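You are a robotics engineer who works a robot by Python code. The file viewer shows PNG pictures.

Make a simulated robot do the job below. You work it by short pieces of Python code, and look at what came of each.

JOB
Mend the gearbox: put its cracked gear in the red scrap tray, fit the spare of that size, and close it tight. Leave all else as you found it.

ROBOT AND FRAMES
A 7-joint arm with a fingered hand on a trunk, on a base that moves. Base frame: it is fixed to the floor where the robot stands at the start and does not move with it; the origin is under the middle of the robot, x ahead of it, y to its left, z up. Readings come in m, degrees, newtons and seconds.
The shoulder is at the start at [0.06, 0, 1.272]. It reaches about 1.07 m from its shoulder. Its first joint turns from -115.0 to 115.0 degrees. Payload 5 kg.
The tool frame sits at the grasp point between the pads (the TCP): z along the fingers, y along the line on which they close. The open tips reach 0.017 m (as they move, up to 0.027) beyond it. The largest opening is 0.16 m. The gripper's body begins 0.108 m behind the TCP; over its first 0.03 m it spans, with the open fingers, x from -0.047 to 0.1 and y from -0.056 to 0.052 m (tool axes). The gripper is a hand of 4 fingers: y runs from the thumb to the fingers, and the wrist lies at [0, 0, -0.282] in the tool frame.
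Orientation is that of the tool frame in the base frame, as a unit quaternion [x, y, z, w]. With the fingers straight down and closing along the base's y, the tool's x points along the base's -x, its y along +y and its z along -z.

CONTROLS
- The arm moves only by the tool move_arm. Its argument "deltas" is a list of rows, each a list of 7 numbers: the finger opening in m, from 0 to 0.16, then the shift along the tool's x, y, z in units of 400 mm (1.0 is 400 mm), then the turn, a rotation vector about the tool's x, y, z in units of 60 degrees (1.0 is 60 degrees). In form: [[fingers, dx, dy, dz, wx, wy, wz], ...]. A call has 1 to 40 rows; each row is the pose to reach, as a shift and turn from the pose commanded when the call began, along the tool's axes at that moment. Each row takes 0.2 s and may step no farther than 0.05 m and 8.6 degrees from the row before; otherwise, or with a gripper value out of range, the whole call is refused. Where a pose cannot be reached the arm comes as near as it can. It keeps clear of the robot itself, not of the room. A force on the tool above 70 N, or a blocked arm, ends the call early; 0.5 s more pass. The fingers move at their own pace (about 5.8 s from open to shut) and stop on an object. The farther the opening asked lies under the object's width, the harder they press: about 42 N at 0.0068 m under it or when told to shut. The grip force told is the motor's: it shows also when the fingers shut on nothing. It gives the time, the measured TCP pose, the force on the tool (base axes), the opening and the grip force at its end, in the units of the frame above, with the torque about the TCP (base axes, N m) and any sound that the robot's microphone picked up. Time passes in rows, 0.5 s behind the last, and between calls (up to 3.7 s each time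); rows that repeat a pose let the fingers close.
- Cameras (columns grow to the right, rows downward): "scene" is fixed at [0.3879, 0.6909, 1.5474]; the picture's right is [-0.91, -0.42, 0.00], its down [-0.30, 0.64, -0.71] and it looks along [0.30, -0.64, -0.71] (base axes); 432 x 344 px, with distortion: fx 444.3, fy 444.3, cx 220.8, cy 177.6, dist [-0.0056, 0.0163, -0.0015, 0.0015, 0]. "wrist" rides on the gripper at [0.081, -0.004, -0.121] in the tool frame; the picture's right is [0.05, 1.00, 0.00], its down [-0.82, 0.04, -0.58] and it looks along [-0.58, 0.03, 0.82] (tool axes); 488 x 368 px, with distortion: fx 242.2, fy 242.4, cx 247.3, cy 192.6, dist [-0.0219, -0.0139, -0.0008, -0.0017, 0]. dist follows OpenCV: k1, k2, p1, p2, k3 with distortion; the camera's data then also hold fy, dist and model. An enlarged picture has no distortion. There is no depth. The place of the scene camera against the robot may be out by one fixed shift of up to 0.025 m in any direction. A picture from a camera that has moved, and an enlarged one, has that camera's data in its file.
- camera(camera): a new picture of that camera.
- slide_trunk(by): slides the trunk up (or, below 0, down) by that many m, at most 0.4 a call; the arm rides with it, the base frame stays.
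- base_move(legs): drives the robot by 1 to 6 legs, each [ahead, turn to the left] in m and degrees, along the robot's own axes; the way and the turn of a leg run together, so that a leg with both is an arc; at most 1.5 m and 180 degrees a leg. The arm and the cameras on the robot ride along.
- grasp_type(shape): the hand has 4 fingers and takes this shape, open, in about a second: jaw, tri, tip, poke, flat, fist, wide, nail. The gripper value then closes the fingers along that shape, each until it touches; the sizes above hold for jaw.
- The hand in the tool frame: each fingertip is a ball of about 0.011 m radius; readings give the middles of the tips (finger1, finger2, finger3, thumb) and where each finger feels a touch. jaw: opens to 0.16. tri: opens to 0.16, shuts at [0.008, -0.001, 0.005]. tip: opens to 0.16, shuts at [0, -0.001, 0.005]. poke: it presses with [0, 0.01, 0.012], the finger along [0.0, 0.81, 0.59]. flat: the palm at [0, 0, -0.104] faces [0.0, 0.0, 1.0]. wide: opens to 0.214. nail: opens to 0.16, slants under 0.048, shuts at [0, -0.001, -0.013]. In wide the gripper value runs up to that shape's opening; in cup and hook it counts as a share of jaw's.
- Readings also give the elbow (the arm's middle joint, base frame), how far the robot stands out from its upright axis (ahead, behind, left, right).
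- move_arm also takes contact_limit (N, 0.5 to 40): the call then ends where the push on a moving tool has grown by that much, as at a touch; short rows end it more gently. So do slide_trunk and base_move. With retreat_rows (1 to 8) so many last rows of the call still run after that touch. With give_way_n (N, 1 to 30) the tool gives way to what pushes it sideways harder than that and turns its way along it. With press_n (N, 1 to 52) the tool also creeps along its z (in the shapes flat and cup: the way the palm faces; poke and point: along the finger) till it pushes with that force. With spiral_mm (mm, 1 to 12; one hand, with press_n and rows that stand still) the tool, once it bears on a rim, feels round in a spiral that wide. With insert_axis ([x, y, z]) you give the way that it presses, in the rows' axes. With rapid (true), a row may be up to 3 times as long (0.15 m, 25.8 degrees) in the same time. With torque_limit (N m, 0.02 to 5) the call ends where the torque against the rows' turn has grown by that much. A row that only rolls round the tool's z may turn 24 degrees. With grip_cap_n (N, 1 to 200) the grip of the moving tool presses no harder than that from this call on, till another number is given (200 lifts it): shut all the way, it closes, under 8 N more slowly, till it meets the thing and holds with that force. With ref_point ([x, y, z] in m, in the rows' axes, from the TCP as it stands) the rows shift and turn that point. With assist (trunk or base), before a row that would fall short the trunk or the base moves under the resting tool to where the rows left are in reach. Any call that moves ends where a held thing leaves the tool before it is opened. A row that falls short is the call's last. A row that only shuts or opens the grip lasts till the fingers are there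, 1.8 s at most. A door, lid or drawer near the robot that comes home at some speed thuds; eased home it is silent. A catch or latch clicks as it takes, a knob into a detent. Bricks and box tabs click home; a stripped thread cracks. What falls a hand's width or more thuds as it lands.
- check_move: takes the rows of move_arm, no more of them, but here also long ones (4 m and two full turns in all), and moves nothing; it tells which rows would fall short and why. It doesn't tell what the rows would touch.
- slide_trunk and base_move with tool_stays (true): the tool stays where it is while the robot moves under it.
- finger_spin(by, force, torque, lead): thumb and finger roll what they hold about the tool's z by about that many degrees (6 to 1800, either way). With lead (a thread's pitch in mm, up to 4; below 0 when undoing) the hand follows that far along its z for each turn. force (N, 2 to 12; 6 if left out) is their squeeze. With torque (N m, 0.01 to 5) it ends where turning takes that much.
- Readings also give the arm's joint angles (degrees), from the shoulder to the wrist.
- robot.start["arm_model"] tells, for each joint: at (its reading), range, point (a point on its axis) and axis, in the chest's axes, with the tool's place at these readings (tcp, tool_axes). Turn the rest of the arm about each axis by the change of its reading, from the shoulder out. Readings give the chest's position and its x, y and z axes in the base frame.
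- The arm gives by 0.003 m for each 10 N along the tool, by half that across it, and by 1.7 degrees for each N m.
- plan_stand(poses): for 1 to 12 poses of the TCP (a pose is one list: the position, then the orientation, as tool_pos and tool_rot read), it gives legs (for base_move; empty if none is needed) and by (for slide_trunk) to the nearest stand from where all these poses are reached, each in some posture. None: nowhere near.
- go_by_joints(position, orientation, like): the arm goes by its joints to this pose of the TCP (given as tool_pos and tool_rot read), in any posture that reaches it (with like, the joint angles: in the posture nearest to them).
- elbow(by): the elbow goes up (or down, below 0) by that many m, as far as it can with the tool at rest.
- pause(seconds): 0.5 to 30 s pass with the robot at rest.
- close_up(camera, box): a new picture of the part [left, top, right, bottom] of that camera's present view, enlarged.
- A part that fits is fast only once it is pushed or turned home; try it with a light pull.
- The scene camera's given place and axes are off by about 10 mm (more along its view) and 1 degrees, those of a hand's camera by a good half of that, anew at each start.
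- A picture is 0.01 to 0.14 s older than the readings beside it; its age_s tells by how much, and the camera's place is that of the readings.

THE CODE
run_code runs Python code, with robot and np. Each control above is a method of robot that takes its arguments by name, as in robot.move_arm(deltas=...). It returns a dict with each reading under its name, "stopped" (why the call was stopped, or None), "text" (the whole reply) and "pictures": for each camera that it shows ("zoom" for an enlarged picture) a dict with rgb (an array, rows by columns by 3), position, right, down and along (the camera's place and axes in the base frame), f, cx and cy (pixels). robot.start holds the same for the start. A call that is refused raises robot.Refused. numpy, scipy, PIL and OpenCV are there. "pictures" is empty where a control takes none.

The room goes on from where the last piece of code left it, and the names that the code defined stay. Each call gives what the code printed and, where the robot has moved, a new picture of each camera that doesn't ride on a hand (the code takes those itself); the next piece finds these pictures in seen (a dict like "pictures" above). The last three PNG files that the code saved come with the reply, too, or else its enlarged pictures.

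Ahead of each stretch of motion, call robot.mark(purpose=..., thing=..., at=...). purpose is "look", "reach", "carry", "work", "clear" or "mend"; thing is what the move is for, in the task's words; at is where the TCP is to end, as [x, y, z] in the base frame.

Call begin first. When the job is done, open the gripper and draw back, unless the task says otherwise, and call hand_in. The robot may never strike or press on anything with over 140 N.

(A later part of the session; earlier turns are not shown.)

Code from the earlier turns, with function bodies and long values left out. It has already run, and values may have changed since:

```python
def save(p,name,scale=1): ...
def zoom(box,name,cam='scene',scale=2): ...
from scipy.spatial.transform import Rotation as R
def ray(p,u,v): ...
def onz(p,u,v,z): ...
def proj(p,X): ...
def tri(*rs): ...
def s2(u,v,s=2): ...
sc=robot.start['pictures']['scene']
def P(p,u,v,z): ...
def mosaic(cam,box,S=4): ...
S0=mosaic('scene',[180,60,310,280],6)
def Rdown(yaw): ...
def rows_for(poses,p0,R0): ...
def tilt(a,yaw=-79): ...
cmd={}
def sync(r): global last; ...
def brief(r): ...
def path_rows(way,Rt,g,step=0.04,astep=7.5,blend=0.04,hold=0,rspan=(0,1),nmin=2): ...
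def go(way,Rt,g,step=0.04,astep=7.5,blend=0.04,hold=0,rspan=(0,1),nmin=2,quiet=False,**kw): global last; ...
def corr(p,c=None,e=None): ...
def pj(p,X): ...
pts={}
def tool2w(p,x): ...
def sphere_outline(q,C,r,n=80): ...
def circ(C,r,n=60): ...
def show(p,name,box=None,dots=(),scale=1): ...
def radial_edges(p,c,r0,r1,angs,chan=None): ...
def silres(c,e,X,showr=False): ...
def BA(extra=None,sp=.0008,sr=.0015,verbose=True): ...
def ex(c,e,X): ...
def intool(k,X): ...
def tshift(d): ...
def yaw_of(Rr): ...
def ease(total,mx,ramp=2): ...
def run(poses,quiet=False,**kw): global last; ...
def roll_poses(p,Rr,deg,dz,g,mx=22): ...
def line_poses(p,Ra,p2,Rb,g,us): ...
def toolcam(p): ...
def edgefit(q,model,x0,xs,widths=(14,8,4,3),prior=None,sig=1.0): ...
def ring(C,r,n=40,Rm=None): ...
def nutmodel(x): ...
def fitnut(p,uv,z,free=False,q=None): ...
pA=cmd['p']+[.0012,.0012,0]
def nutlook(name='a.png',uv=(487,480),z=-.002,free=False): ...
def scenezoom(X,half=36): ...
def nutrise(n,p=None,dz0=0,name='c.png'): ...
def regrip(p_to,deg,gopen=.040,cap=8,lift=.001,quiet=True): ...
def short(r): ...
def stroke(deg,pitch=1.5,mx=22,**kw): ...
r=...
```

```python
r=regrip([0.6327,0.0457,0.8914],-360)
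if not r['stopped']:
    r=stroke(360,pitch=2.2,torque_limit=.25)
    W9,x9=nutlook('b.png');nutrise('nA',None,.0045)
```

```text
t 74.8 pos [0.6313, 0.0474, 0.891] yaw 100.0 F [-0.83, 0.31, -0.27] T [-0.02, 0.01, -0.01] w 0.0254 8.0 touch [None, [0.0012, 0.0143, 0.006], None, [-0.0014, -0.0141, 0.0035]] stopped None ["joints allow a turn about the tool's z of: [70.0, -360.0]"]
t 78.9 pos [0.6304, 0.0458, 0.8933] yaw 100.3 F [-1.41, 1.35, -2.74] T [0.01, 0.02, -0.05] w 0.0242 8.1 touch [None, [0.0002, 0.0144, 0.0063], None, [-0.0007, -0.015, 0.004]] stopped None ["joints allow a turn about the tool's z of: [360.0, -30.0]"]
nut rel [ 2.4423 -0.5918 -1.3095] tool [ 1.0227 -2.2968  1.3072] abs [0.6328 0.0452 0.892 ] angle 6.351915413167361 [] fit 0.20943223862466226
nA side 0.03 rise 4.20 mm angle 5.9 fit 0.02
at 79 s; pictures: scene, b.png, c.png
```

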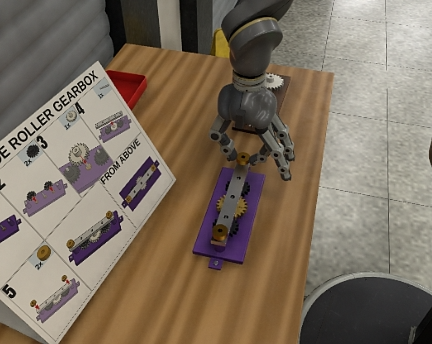

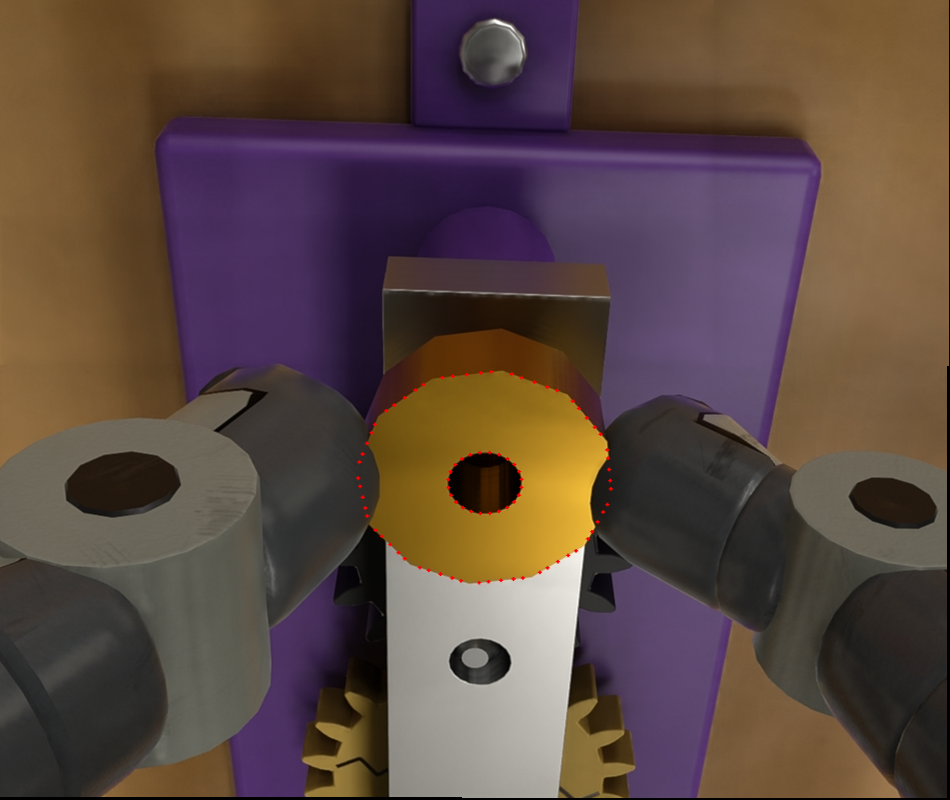

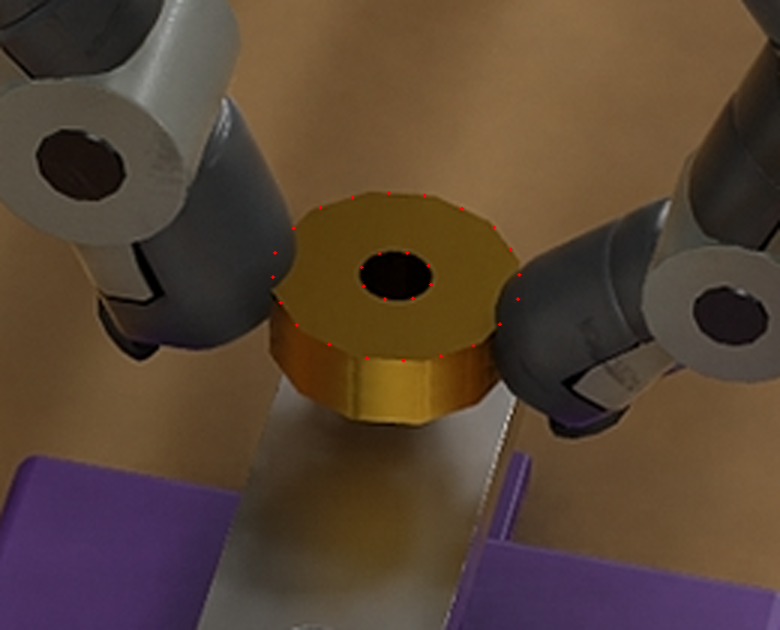

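```python
r=regrip([0.6327,0.0458,0.8923],-360)
if not r['stopped']:
    r=stroke(360,pitch=2.2,torque_limit=.25)
    W9,x9=nutlook('b.png');nutrise('nA',None,.0058)
    import os; os.remove('b.png')
```

```text
t 85.3 pos [0.633, 0.0462, 0.8924] yaw 100.1 F [-0.97, -0.55, -0.31] T [0.0, 0.02, 0.0] w 0.0247 7.8 touch [None, [0.0009, 0.0139, 0.0055], None, [-0.0002, -0.014, 0.004]] stopped None ["joints allow a turn about the tool's z of: [70.0, -360.0]"]
t 89.7 pos [0.6328, 0.0457, 0.8956] yaw 100.0 F [-0.82, -0.05, 0.19] T [0.03, -0.03, -0.01] w 0.025 8.1 touch [None, [-0.0002, 0.014, 0.0056], None, [-0.0011, -0.0155, 0.0033]] stopped None ["joints allow a turn about the tool's z of: [360.0, -30.0]"]
nut rel [ 2.1367 -1.9245 -0.3348] tool [ 2.2655 -1.77    0.3404] abs [0.6349 0.0438 0.8953] angle 7.056354796691681 [] fit 0.44441969776875134
nA side -0.69 rise 7.85 mm angle 3.3 fit 0.25
at 90 s; pictures: scene, c.png
```

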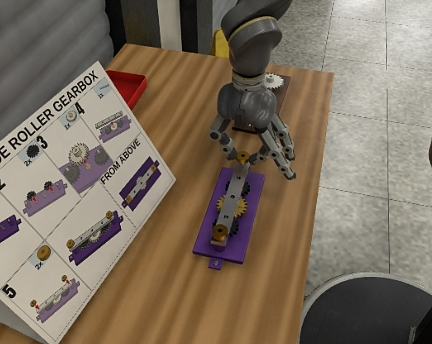

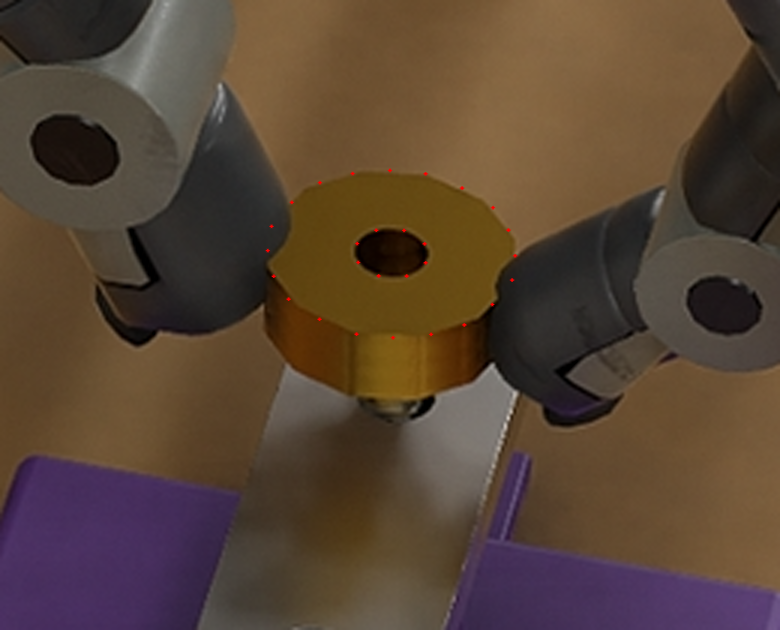

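```python
x,c=fitnut(W9,(487,480),-.002,True);print(x[:3]*1000,np.degrees(x[3:]),c)
parkA=np.array([0.565,-0.04,0.838])
robot.mark(purpose='carry',thing='first thumb nut, to the table',at=parkA.tolist())
p=cmd['p']
r=go([p+[0,0,.03],[parkA[0],parkA[1],p[2]+.025],parkA+[0,0,.008]],Rdown(100),0.0,step=.025,blend=.03,quiet=True);short(r)
if not r['stopped']:
    r=go([parkA-[0,0,.005]],None,0.0,step=.002,contact_limit=2.5)
Wp,xp=nutlook('b.png',free=True)
save(scenezoom(parkA),'c.png',2)
```

```text
[ 1.942  -1.2313 -1.4162] [ 6.9099  1.4304 -0.1226] 0.19224114366495337
t 92.3 pos [0.5645, -0.0383, 0.8464] yaw 99.8 F [-0.3, 0.0, 0.8] T [-0.01, -0.01, -0.01] w 0.0231 7.8 touch [None, [0.0003, 0.0138, 0.0066], None, [-0.0006, -0.0137, 0.0044]] stopped None ["joints allow a turn about the tool's z of: [340.0, -40.0]"]
9 rows; aim [ 0.565 -0.04   0.833]
time_s: 94.2
tool_pos: [0.5649, -0.04, 0.8399]
tool_rot: [0.765, -0.644, 0.0, 0.003]
force: [-0.3, 0.0, 1.0]
ft_torque: [-0.02, 0.0, -0.02]
grip_width: 0.0235
finger_force: 8.3
shape: tip
fingertips: [[0.0301, 0.0952, 0.0044], [-0.0008, 0.0221, 0.0072], [-0.03, 0.1053, -0.0016], [-0.0003, -0.0246, 0.0044]]
touch: [-, [-0.0001, 0.0147, 0.0088], -, [-0.0005, -0.0148, 0.0048]]
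joint angles: [35.5, 51.9, 29.4, 131.7, -95.6, 26.6, -124.1]
joints allow a turn about the tool's z of: [340.0, -50.0]
stopped in row 7: the force on the tool changed by as much as was asked; the commanded pose now lies on the row's line, as far along as the tool got
yaw,tilts [99.8171  0.2214 -0.263 ] stopped: stopped in row 7: the force on the tool changed by as much as was asked; the commanded pose now lies on the row's line, as far along as the tool got
--
nut rel [ 1.592  -0.0967 -1.0685] tool [ 0.3626 -1.5571  1.0628] abs [ 0.5665 -0.0401  0.8388] angle 6.855914620677649 [ 0.8793 -0.9093] fit 0.0735628957917713
at 94 s; pictures: scene, b.png, c.png
```

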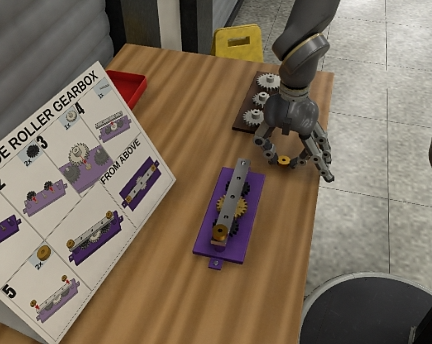

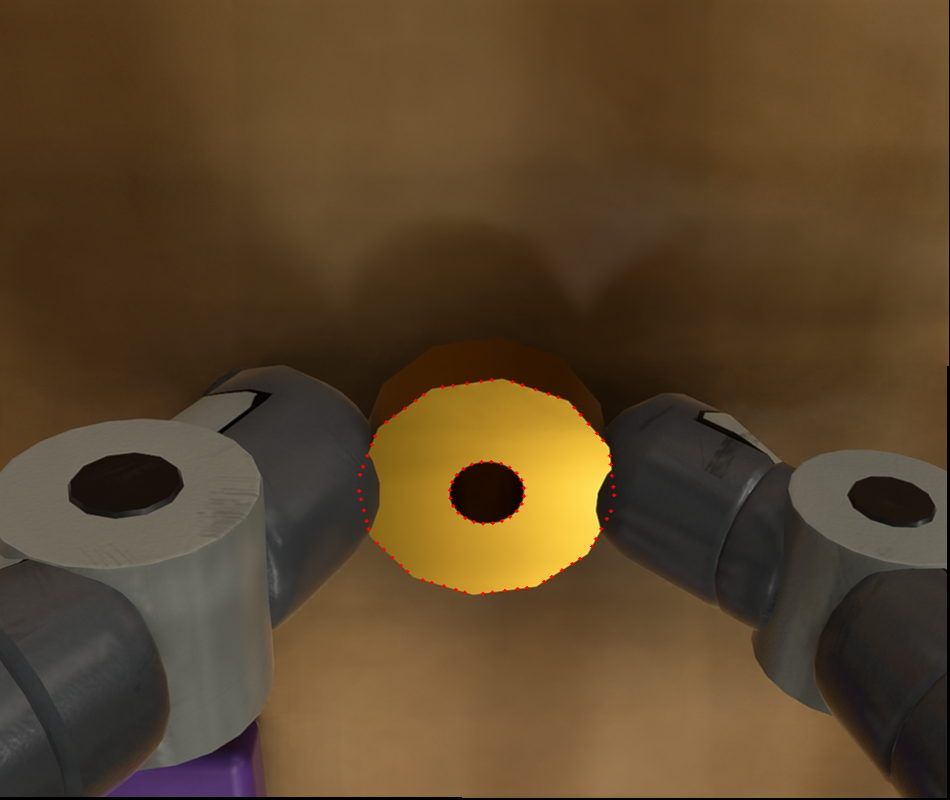

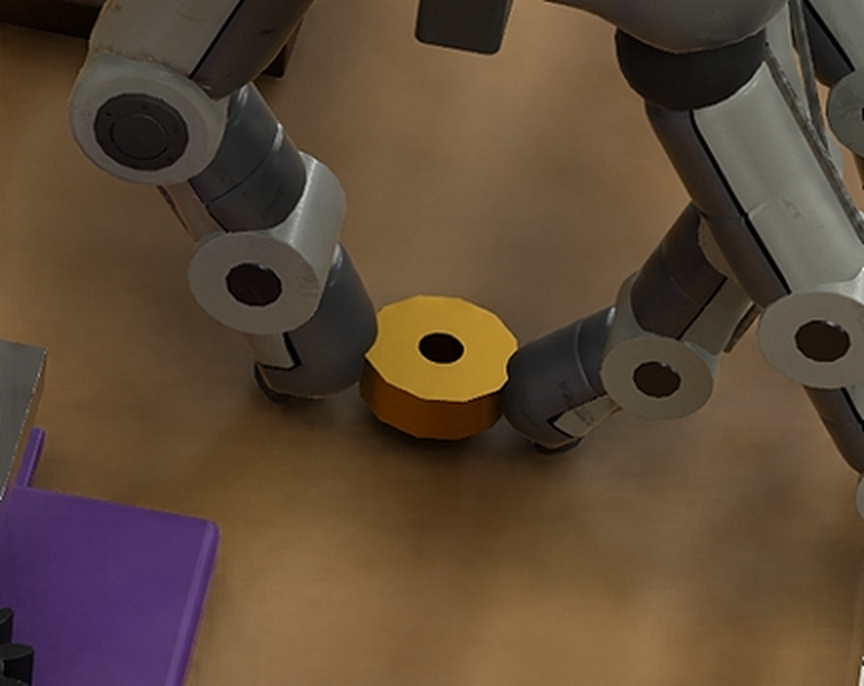

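```python
cmd['p']=np.array([0.565,-0.04,0.840]);cmd['R']=Rdown(100)
def path_poses(way,g,deg=0,rspan=(0,1),step=.035,blend=.04,mx=22,start=None,nmin=2):
    p0=cmd['p'] if start is None else np.array(start)
    P_=[p0]+[np.array(w,float) for w in way];dense=[P_[0]]
    for i in range(1,len(P_)-1):
        a,b,c=P_[i-1],P_[i],P_[i+1];la,lc=np.linalg.norm(a-b),np.linalg.norm(c-b)
        s=b+(a-b)/la*min(blend,la*.5); e=b+(c-b)/lc*min(blend,lc*.5)
        for t in np.linspace(0,1,12): dense.append((1-t)**2*s+2*t*(1-t)*b+t*t*e)
    dense.append(P_[-1]);dense=np.array(dense);s=np.r_[0,np.cumsum(np.linalg.norm(np.diff(dense,axis=0),axis=1)+1e-9)];L=s[-1]
    for n in range(nmin,38):
        v=np.minimum(1,np.minimum(np.arange(1,n+1),np.arange(n,0,-1))/3.0);u=np.cumsum(v)/v.sum()
        ur=np.clip((u-rspan[0])/(rspan[1]-rspan[0]),0,1)
        if np.diff(np.r_[0,u]).max()*L<=step and np.diff(np.r_[0,ur]).max()*abs(deg)<=mx: break
    return [(g,np.array([np.interp(x*L,s,dense[:,k]) for k in range(3)]),R.from_euler('z',deg*y,degrees=True)*cmd['R']) for x,y in zip(u,ur)]
robot.mark(purpose='clear',thing='first thumb nut',at=[0.565,-0.04,0.841])
r=run([(0.042,cmd['p'],cmd['R'])],quiet=True);short(r)
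WpA,xpA=nutlook('a.png',uv=(487,460),z=-.005,free=True)
```

```text
t 95.7 pos [0.565, -0.04, 0.8397] yaw 99.8 F [-0.12, 0.05, 1.03] T [0.01, -0.01, 0.0] w 0.0454 0.1 touch None stopped None ["joints allow a turn about the tool's z of: [340.0, -50.0]"]
nut rel [  1.7492   0.761  -16.1484] tool [-0.4932 -1.9028 16.1415] abs [ 0.5667 -0.0392  0.8236] angle 7.961938214293771 [-8.7424  0.3497] fit 0.15347628161054294
at 96 s; pictures: scene, a.png
```

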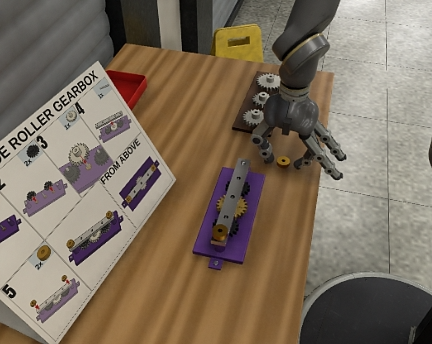

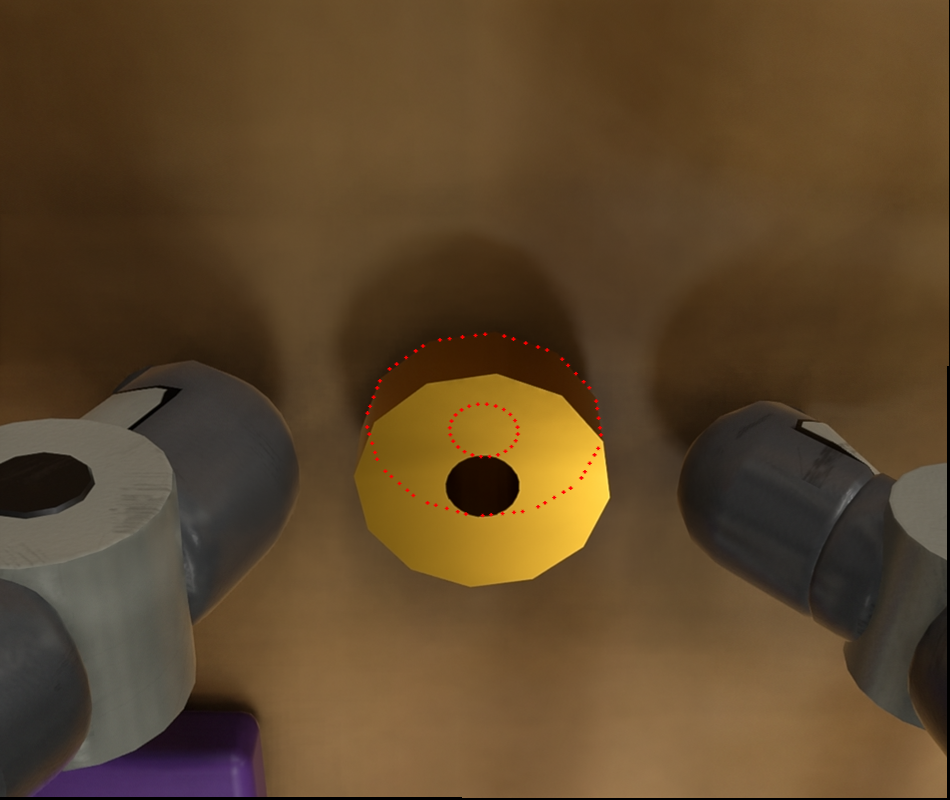

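```python
xpA,c=fitnut(WpA,(482,486),-.003,True);print(xpA[:3]*1000,xpA[:3]+WpA['tp'],np.degrees(xpA[3:]),c)
pB=np.array([0.5922,0.2419,0.8918])
robot.mark(purpose='reach',thing='second thumb nut',at=pB.tolist())
ps=path_poses([[0.56,-0.03,.935],[pB[0],pB[1],.935],pB+[0,0,.002]],0.042,deg=-330,rspan=(.16,.88),step=.035,blend=.04,mx=23)
ps+=[ps[-1]]
try: r=run(ps)
except robot.Refused as e: print('refused',e)
WB,xB=nutlook('a.png',uv=(487,470),z=-.006)
```

```text
[ 2.0288  0.197  -2.6254] [ 0.567  -0.0398  0.8371] [ 7.2984  0.0363 -0.0938] 0.019849078636701965
refused row 5 steps farther than a row can; nothing moved
nut rel [ 2.0291  0.1843 -2.6065] tool [ 0.1576 -2.0388  2.6007] abs [ 0.567  -0.0398  0.8371] angle 7.352832357837119 [] fit 0.041942382016343455
at 96 s; pictures: scene, a.png
```

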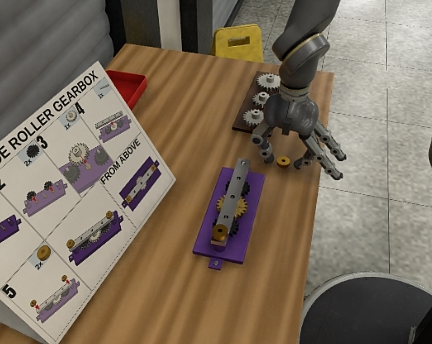

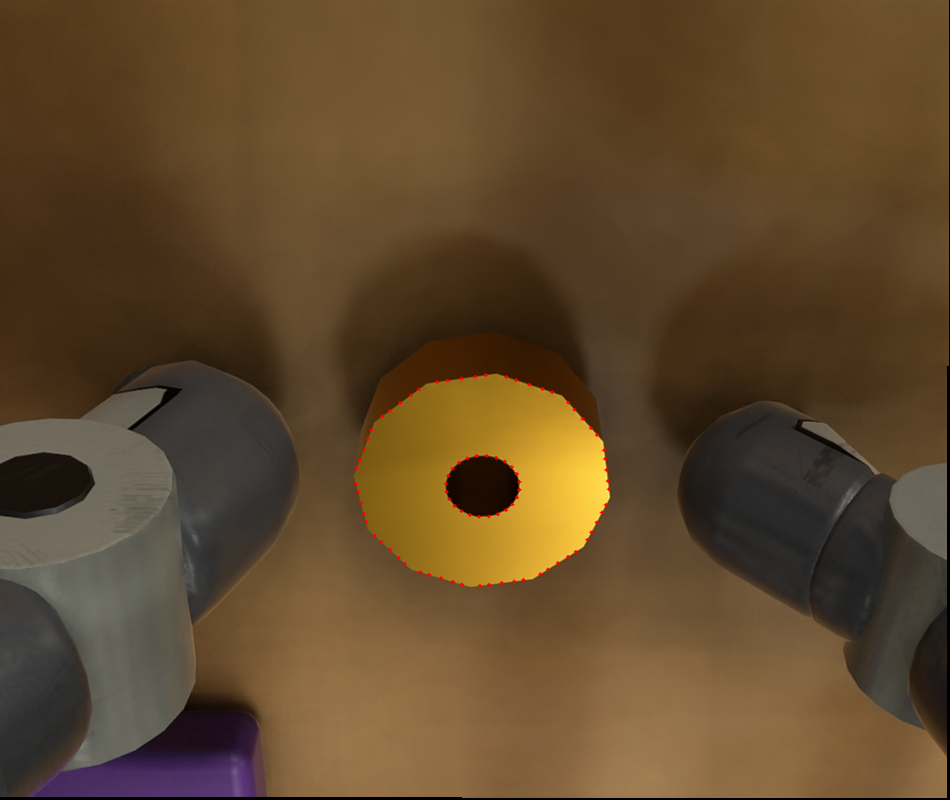

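```python
nutA_table=np.array([0.5668,-0.0393,0.836])
ps=path_poses([[0.562,-0.035,.935],[pB[0],pB[1],.935],pB+[0,0,.001]],0.042,deg=-179,rspan=(.13,.95),step=.035,blend=.04,mx=8.5)
ps+=[ps[-1]]
r=run(ps)
WB,xB=nutlook('a.png',uv=(487,478),z=-.005)
```

```text
29 rows; aim [0.5922 0.2419 0.8928]
time_s: 101.8
tool_pos: [0.5915, 0.2431, 0.8916]
tool_rot: [0.636, 0.771, -0.001, 0.001]
force: [-0.1, -0.3, 0.0]
ft_torque: [0.02, 0.05, -0.01]
grip_width: 0.0443
finger_force: 0.1
shape: tip
fingertips: [[0.0298, 0.1252, -0.0154], [-0.0004, 0.0319, 0.0057], [-0.0305, 0.123, -0.0123], [0.0003, -0.0336, 0.0036]]
joint angles: [-18.1, 43.4, 16.0, 118.9, -37.3, 25.2, 41.8]
joints allow a turn about the tool's z of: [230.0, -230.0]
yaw,tilts [-79.0387  -0.0155  -0.1614] stopped: None
--
nut rel [ 0.7858 -0.0818 -4.2263] tool [-0.2178  0.7571  4.2267] abs [0.5923 0.243  0.8874] angle 11.148817848098464 [] fit 0.20912847298931644
at 102 s; pictures: scene, a.png
```

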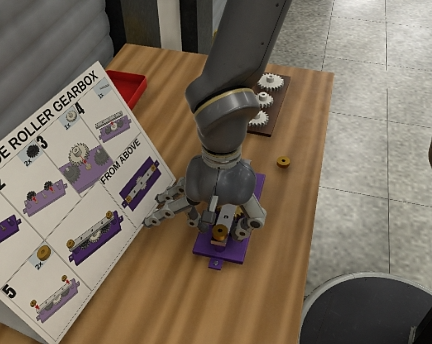

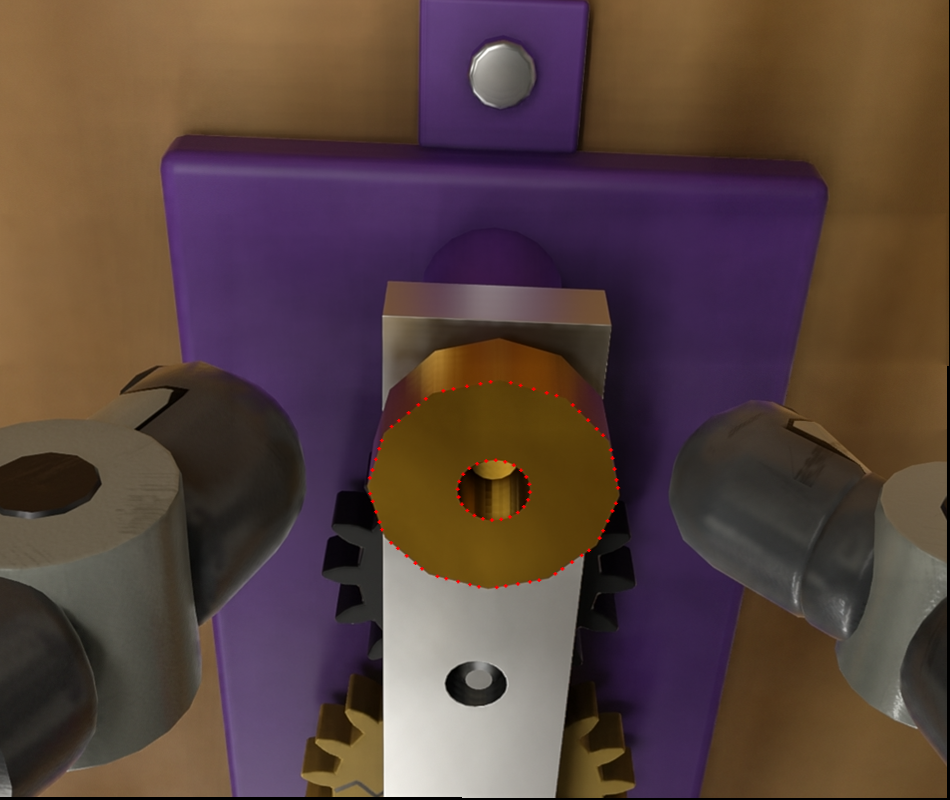

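```python
pB=cmd['p']+[.0008,-.0006,-.0005]
robot.mark(purpose='work',thing='second thumb nut: unscrew',at=(pB+[0,0,.003]).tolist())
r=run([(0.036,pB,cmd['R']),(0.0,pB,cmd['R']),(0.0,pB,cmd['R'])],grip_cap_n=16,quiet=True);short(r)
r=stroke(16,pitch=1.25,mx=4,torque_limit=.6)
WB1,xB1=nutlook('a.png',uv=(490,487),z=-.003);nutrise('nB')
```

```text
t 103.7 pos [0.592, 0.2429, 0.8927] yaw -79.0 F [-0.3, -0.4, 0.1] T [0.03, 0.02, -0.02] w 0.0239 15.9 touch [None, [-0.0004, 0.0143, 0.0062], None, [-0.0005, -0.015, 0.005]] stopped None ["joints allow a turn about the tool's z of: [230.0, -230.0]"]
t 105.2 pos [0.5919, 0.2427, 0.8928] yaw -63.2 F [-0.64, -0.2, 0.19] T [-0.02, 0.05, -0.02] w 0.024 15.9 touch [None, [-0.0001, 0.0147, 0.0057], None, [0.0008, -0.0137, 0.0051]] stopped None ["joints allow a turn about the tool's z of: [250.0, -220.0]"]
nut rel [-0.5742  0.0167 -5.0149] tool [ 0.301  -0.4986  5.014 ] abs [0.5913 0.2427 0.8878] angle 26.56311795489561 [] fit 0.0696455711451982
nB side -0.07 rise 0.16 mm angle 26.8 fit 0.07
at 105 s; pictures: scene, a.png, c.png
```

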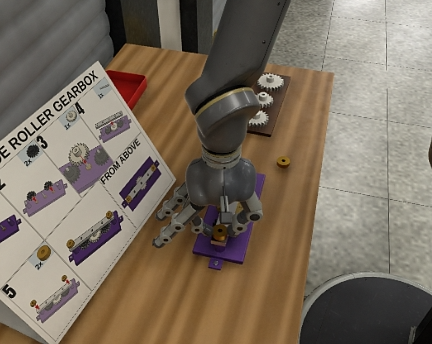

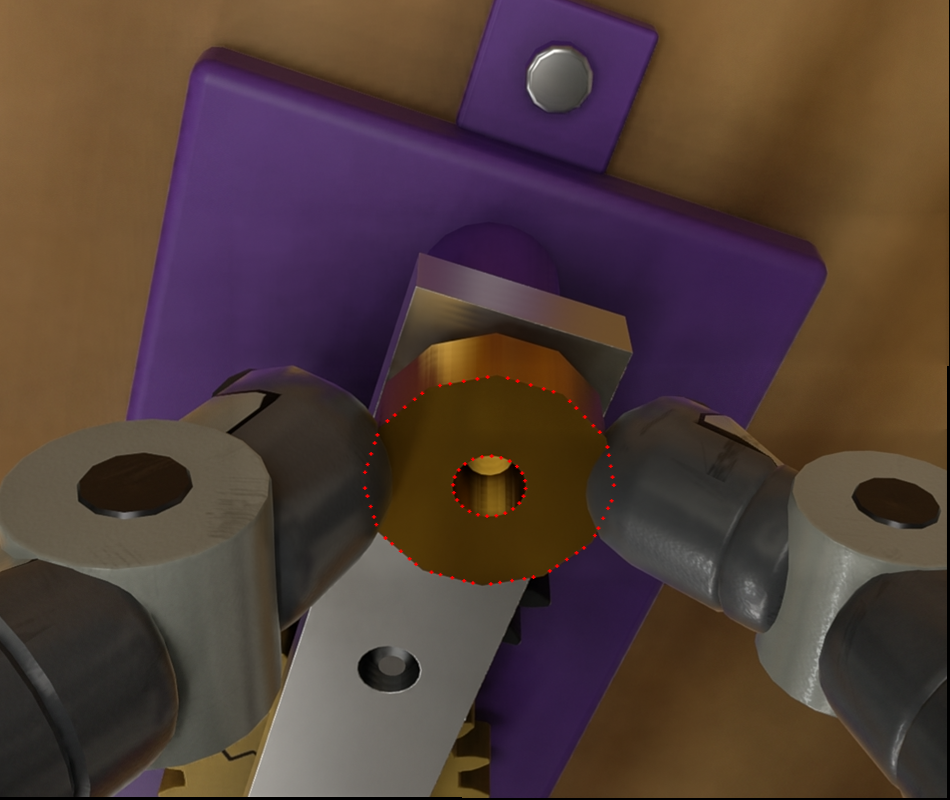

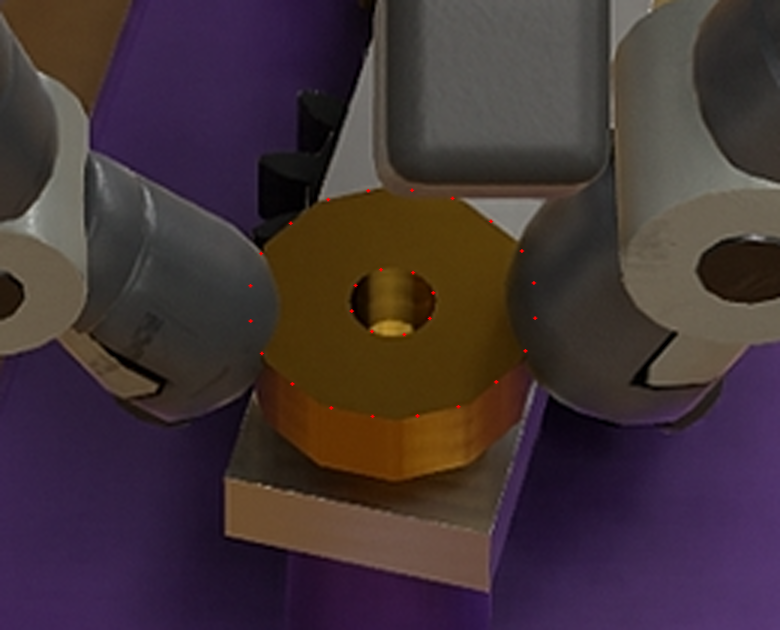

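```python
r=stroke(198,pitch=1.0,torque_limit=.3,grip_cap_n=9)
rise=214/360*1.25
pB=cmd['p'].copy()+[-.0003,0,0]
for i,(z,pitch) in enumerate(((0.8918,1.25),(0.8920,1.25),(0.8925,2.0))):
    if r['stopped']: break
    r=regrip([pB[0],pB[1],z],-425)
    if r['stopped']: break
    r=stroke(425,pitch=pitch,torque_limit=.25)
    rise+=425/360*1.25;print('expected',rise)
    nutrise('nB',None,rise/1000)
WB2,xB2=nutlook('a.png',uv=(487,484),z=-.002,free=True)
```

```text
t 107.9 pos [0.5929, 0.241, 0.892] yaw 135.0 F [0.22, -0.39, 0.97] T [0.01, -0.03, -0.04] w 0.024 8.9 touch [None, [-0.0002, 0.0148, 0.0062], None, [-0.0004, -0.0139, 0.0045]] stopped None ["joints allow a turn about the tool's z of: [360.0, -20.0]"]
t 115.0 pos [0.5925, 0.2435, 0.8914] yaw 69.8 F [0.26, 0.16, 0.06] T [0.01, 0.02, -0.04] w 0.0249 7.6 touch [None, [0.0017, 0.0147, 0.006], None, [-0.0008, -0.0143, 0.0047]] stopped None ["joints allow a turn about the tool's z of: [20.0, -360.0]"]
t 119.8 pos [0.5926, 0.2418, 0.8922] yaw 135.2 F [-2.1, -0.5, 0.14] T [0.01, -0.01, -0.04] w 0.0241 8.1 touch [None, [0.0006, 0.015, 0.0064], None, [-0.0008, -0.0144, 0.004]] stopped None ["joints allow a turn about the tool's z of: [360.0, -20.0]"]
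expected 2.21875
nB side -0.06 rise 2.34 mm angle 20.0 fit 0.04
t 126.9 pos [0.593, 0.2414, 0.8912] yaw 69.8 F [-0.28, 0.16, 0.16] T [0.02, 0.04, -0.04] w 0.0266 7.8 touch [None, [0.0017, 0.0151, 0.0061], None, [-0.001, -0.0151, 0.0046]] stopped None ["joints allow a turn about the tool's z of: [20.0, -360.0]"]
t 131.7 pos [0.5923, 0.242, 0.8921] yaw 135.0 F [-0.68, -0.2, 0.32] T [-0.03, 0.04, -0.03] w 0.0266 7.9 touch [None, [0.0028, 0.0154, 0.0064], None, [-0.0004, -0.0153, 0.0039]] stopped None ["joints allow a turn about the tool's z of: [360.0, -20.0]"]
expected 3.6944444444444446
nB side -0.05 rise 3.80 mm angle 25.8 fit 0.04
t 138.8 pos [0.5915, 0.2424, 0.891] yaw 70.0 F [0.35, 0.35, -0.32] T [-0.03, -0.01, -0.01] w 0.0265 8.6 touch [None, [-0.001, 0.0147, 0.0064], None, [0.0009, -0.0153, 0.0037]] stopped None ["joints allow a turn about the tool's z of: [20.0, -360.0]"]
t 143.6 pos [0.593, 0.2414, 0.8945] yaw 135.0 F [-0.18, -0.11, -0.55] T [0.0, 0.0, 0.0] w 0.0245 7.8 touch [None, [-0.0016, 0.0139, 0.0058], None, [0.0013, -0.0139, 0.0043]] stopped None ["joints allow a turn about the tool's z of: [360.0, -20.0]"]
expected 5.170138888888889
nB side -0.02 rise 4.93 mm angle 26.4 fit 0.26
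nut rel [ 1.2638 -0.158  -1.04  ] tool [ 1.0015 -0.7855  1.0411] abs [0.5943 0.2412 0.8935] angle 18.917109783451323 [-0.7906 -1.615 ] fit 0.19182691993441775
at 144 s; pictures: scene, c.png, a.png
```

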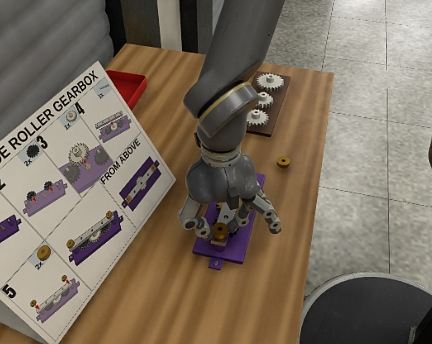

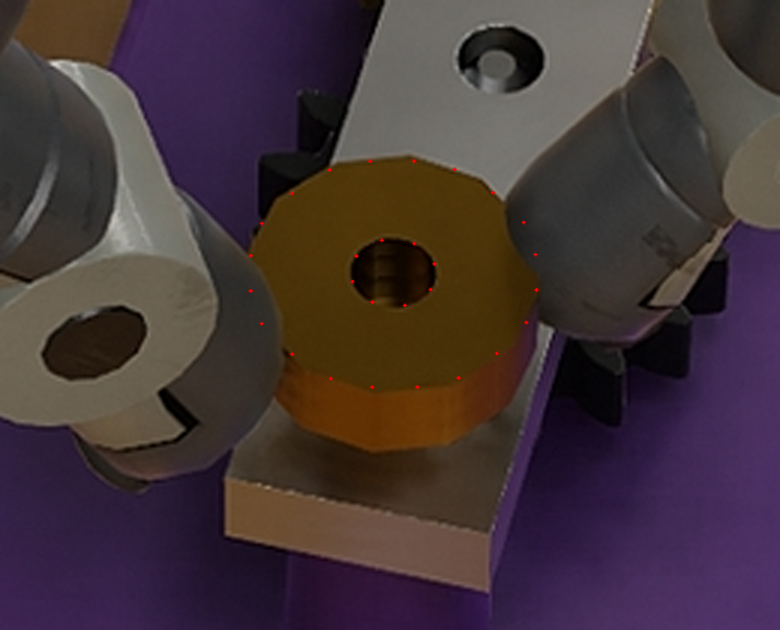

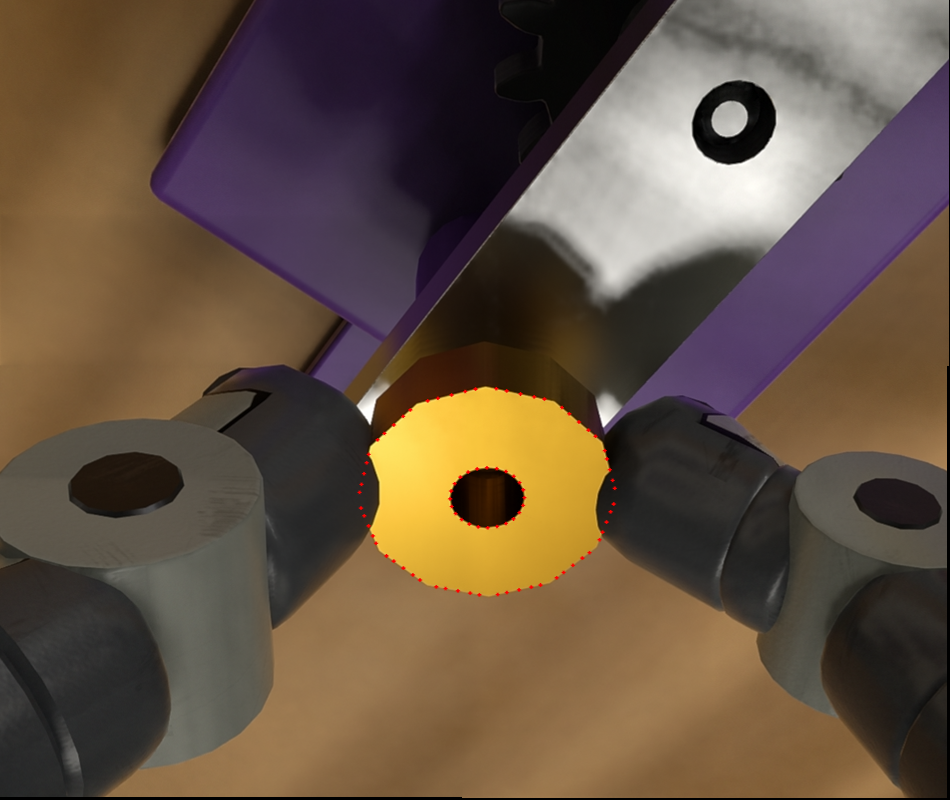

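```python
parkB=np.array([0.565,0.335,0.840])
robot.mark(purpose='carry',thing='second thumb nut, to the table',at=parkB.tolist())
pB_cmd=cmd['p'].copy()
r=go([cmd['p']+[0,0,.006]],None,0.0,step=.003,contact_limit=4,quiet=True);short(r)
if not r['stopped'] and r['grip_width']>.02:
    p=cmd['p']
    r=go([p+[0,0,.02],[parkB[0],parkB[1],p[2]+.018],parkB+[0,0,.007]],Rdown(101),0.0,step=.025,blend=.03,rspan=(.1,.9),quiet=True);short(r)
    if not r['stopped']:
        r=go([parkB-[0,0,.005]],None,0.0,step=.002,contact_limit=2.5,quiet=True);short(r)
Wp,xp=nutlook('b.png',uv=(487,495),z=-.001,free=True)
```

```text
t 144.8 pos [0.5915, 0.242, 0.8989] yaw 134.8 F [0.4, 0.3, 0.1] T [0.04, -0.01, 0.04] w 0.0245 7.8 touch [None, [-0.0015, 0.0137, 0.0059], None, [0.0013, -0.0146, 0.0042]] stopped None ["joints allow a turn about the tool's z of: [360.0, -20.0]"]
t 147.2 pos [0.5645, 0.3353, 0.8456] yaw 100.7 F [-0.6, -0.1, -1.1] T [0.01, 0.01, -0.02] w 0.0245 8.3 touch [None, [-0.0013, 0.0138, 0.006], None, [0.0012, -0.0143, 0.0044]] stopped None ["joints allow a turn about the tool's z of: [360.0, -60.0]"]
t 149.0 pos [0.5642, 0.3356, 0.8388] yaw 100.7 F [0.4, -0.5, 0.8] T [-0.02, 0.01, 0.04] w 0.0246 8.1 touch [None, [-0.0007, 0.0141, 0.0062], None, [0.0014, -0.0153, 0.0048]] stopped stopped in row 7: the force on the tool changed by as much as was asked; the commanded pose now lies on the row's line, as far along as the tool got ["joints allow a turn about the tool's z of: [360.0, -60.0]"]
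nut rel [0.4354 0.2981 0.3465] tool [-0.2115 -0.4836 -0.3462] abs [0.5646 0.3359 0.8391] angle 14.674684906600554 [-0.0656 -1.1808] fit 0.1431424022370409
at 149 s; pictures: scene, b.png
```

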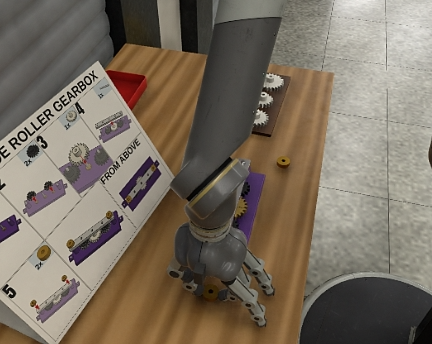

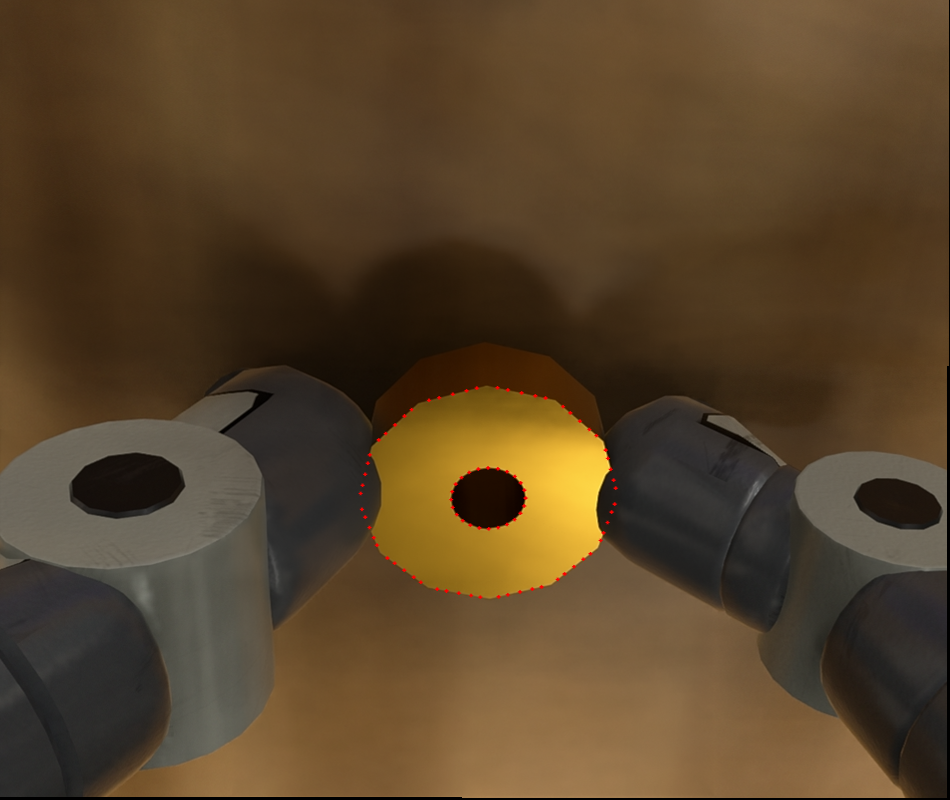

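```python
cmd['p']=np.array([0.565,0.335,0.8393]);cmd['R']=Rdown(101)
robot.mark(purpose='clear',thing='second thumb nut',at=[0.565,0.335,0.84])
r=run([(0.042,cmd['p'],cmd['R'])],quiet=True);short(r)
WpB,xpB=nutlook('b.png',uv=(487,487),z=-.003,free=True)
ax=pts['nB']-pts['nA'];GY=np.degrees(np.arctan2(ax[1],ax[0]));print('axis',GY)
C=(pts['nA']+pts['nB'])/2
robot.mark(purpose='reach',thing='bridge bar of the gearbox',at=[C[0],C[1],0.877])
r=go([cmd['p']+[0,0,.08],[C[0]+.0005,C[1]+.0005,.918]],Rdown(GY),0.09,step=.035,blend=.04,quiet=True);short(r)
r=robot.grasp_type(shape='jaw');last=r;short(r)
W10=mosaic('wrist',[120,0,380,330],4)
q=corr(W10)
show(W10,'a.png',dots=[pj(q,np.array([pts[k] for k in ('h1','h2','h3')]))])
print('edge',onz(corr(sc),334,72,.821),onz(corr(sc),301,344,.821))
```

```text
t 150.5 pos [0.5643, 0.3355, 0.8389] yaw 100.7 F [0.18, 0.13, 0.27] T [0.01, 0.01, 0.0] w 0.044 0.1 touch [None, [-0.0015, 0.0321, 0.0181], None, None] stopped None ["joints allow a turn about the tool's z of: [360.0, -60.0]"]
nut rel [ 0.7306  0.3309 -1.4045] tool [-0.1911 -0.7815  1.403 ] abs [0.565  0.3358 0.8375] angle 14.260425091453977 [-0.0932 -0.0277] fit 0.05088535620123376
axis 101.59253994393964
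t 152.9 pos [0.6125, 0.145, 0.9173] yaw 101.4 F [-0.5, 0.1, 0.5] T [0.03, -0.04, -0.02] w 0.0891 0.0 touch None stopped None ["joints allow a turn about the tool's z of: [360.0, -40.0]"]
t 153.8 pos [0.612, 0.1452, 0.9177] yaw 101.3 F [0.3, -0.9, 0.4] T [0.0, 0.0, 0.0] w 0.1595 0.0 touch None stopped None []
edge [ 0.5677 -0.4798  0.821 ] [0.3917 0.3487 0.821 ]
at 154 s; pictures: scene, b.png, a.png
```

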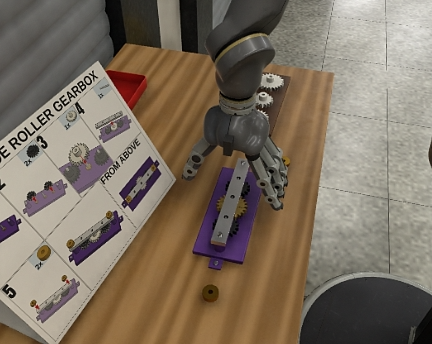

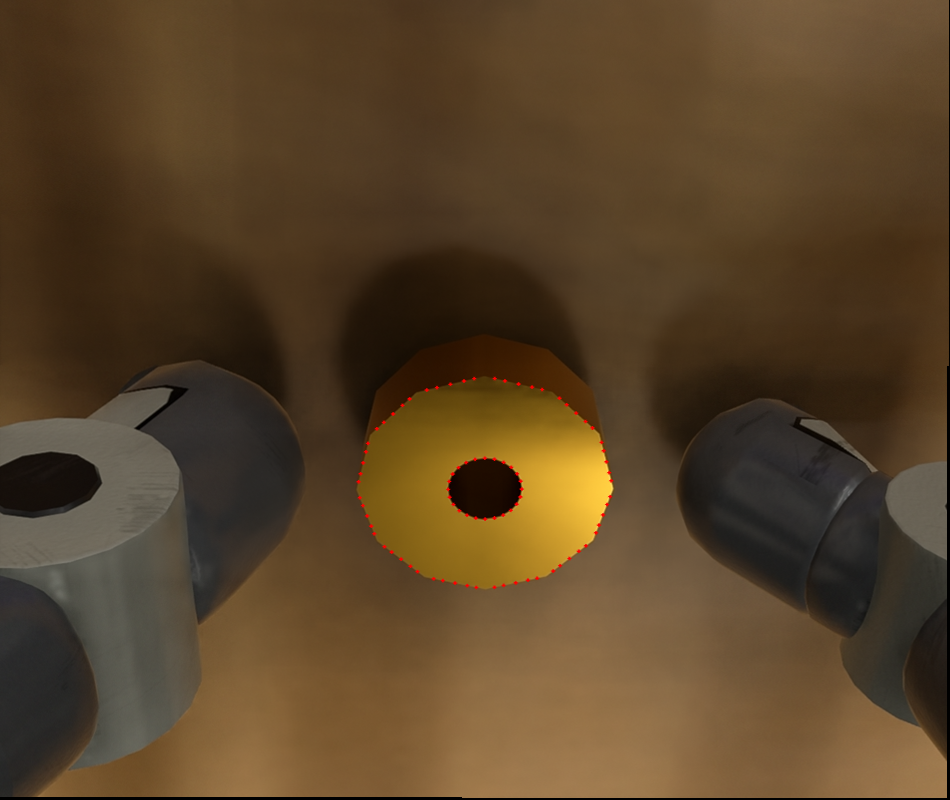

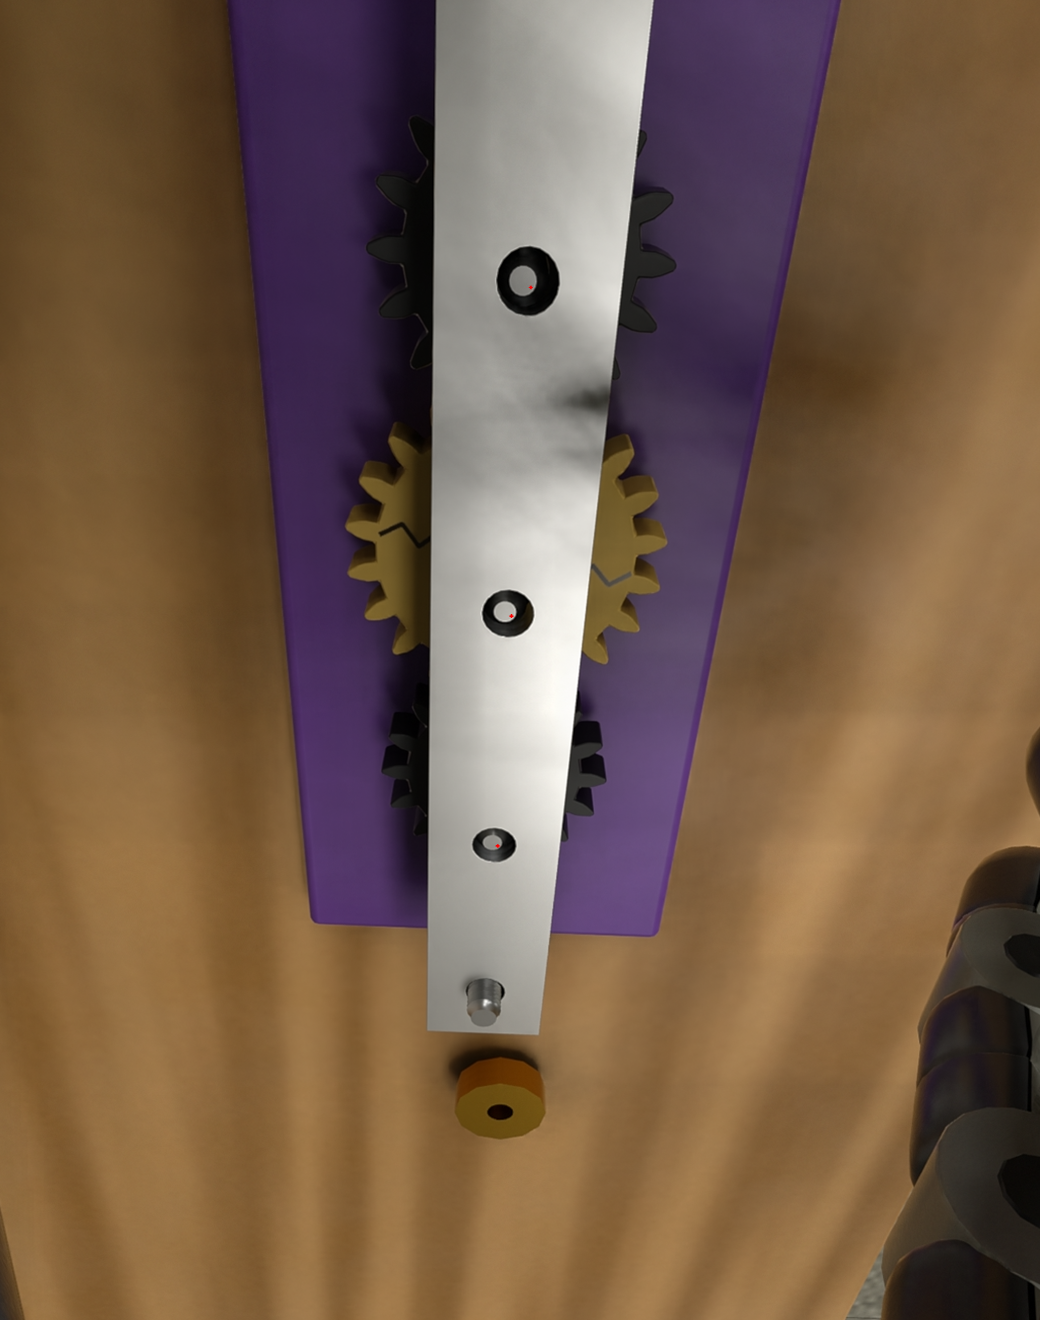

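```python
nutB_table=np.array([0.5649,0.3362,0.836])
pBar=np.array([cmd['p'][0]-.0003,cmd['p'][1]-.0008,0.8772])
r=go([pBar],Rdown(GY),0.038,step=.01,nmin=15,hold=2,quiet=True);short(r)
W11=mosaic('wrist',[150,0,345,330],4)
q=corr(W11)
show(W11,'a.png',dots=[pj(q,np.array([pts[k] for k in ('h1','h2','h3')])),pj(q,tool2w(W11,[0,0,.0055]))])
```

```text
t 157.4 pos [0.6108, 0.1446, 0.8767] yaw 101.3 F [-0.13, -0.15, -0.27] T [0.0, 0.0, -0.02] w 0.0379 0.1 touch None stopped None ["joints allow a turn about the tool's z of: [360.0, -50.0]"]
at 157 s; pictures: scene, a.png
```

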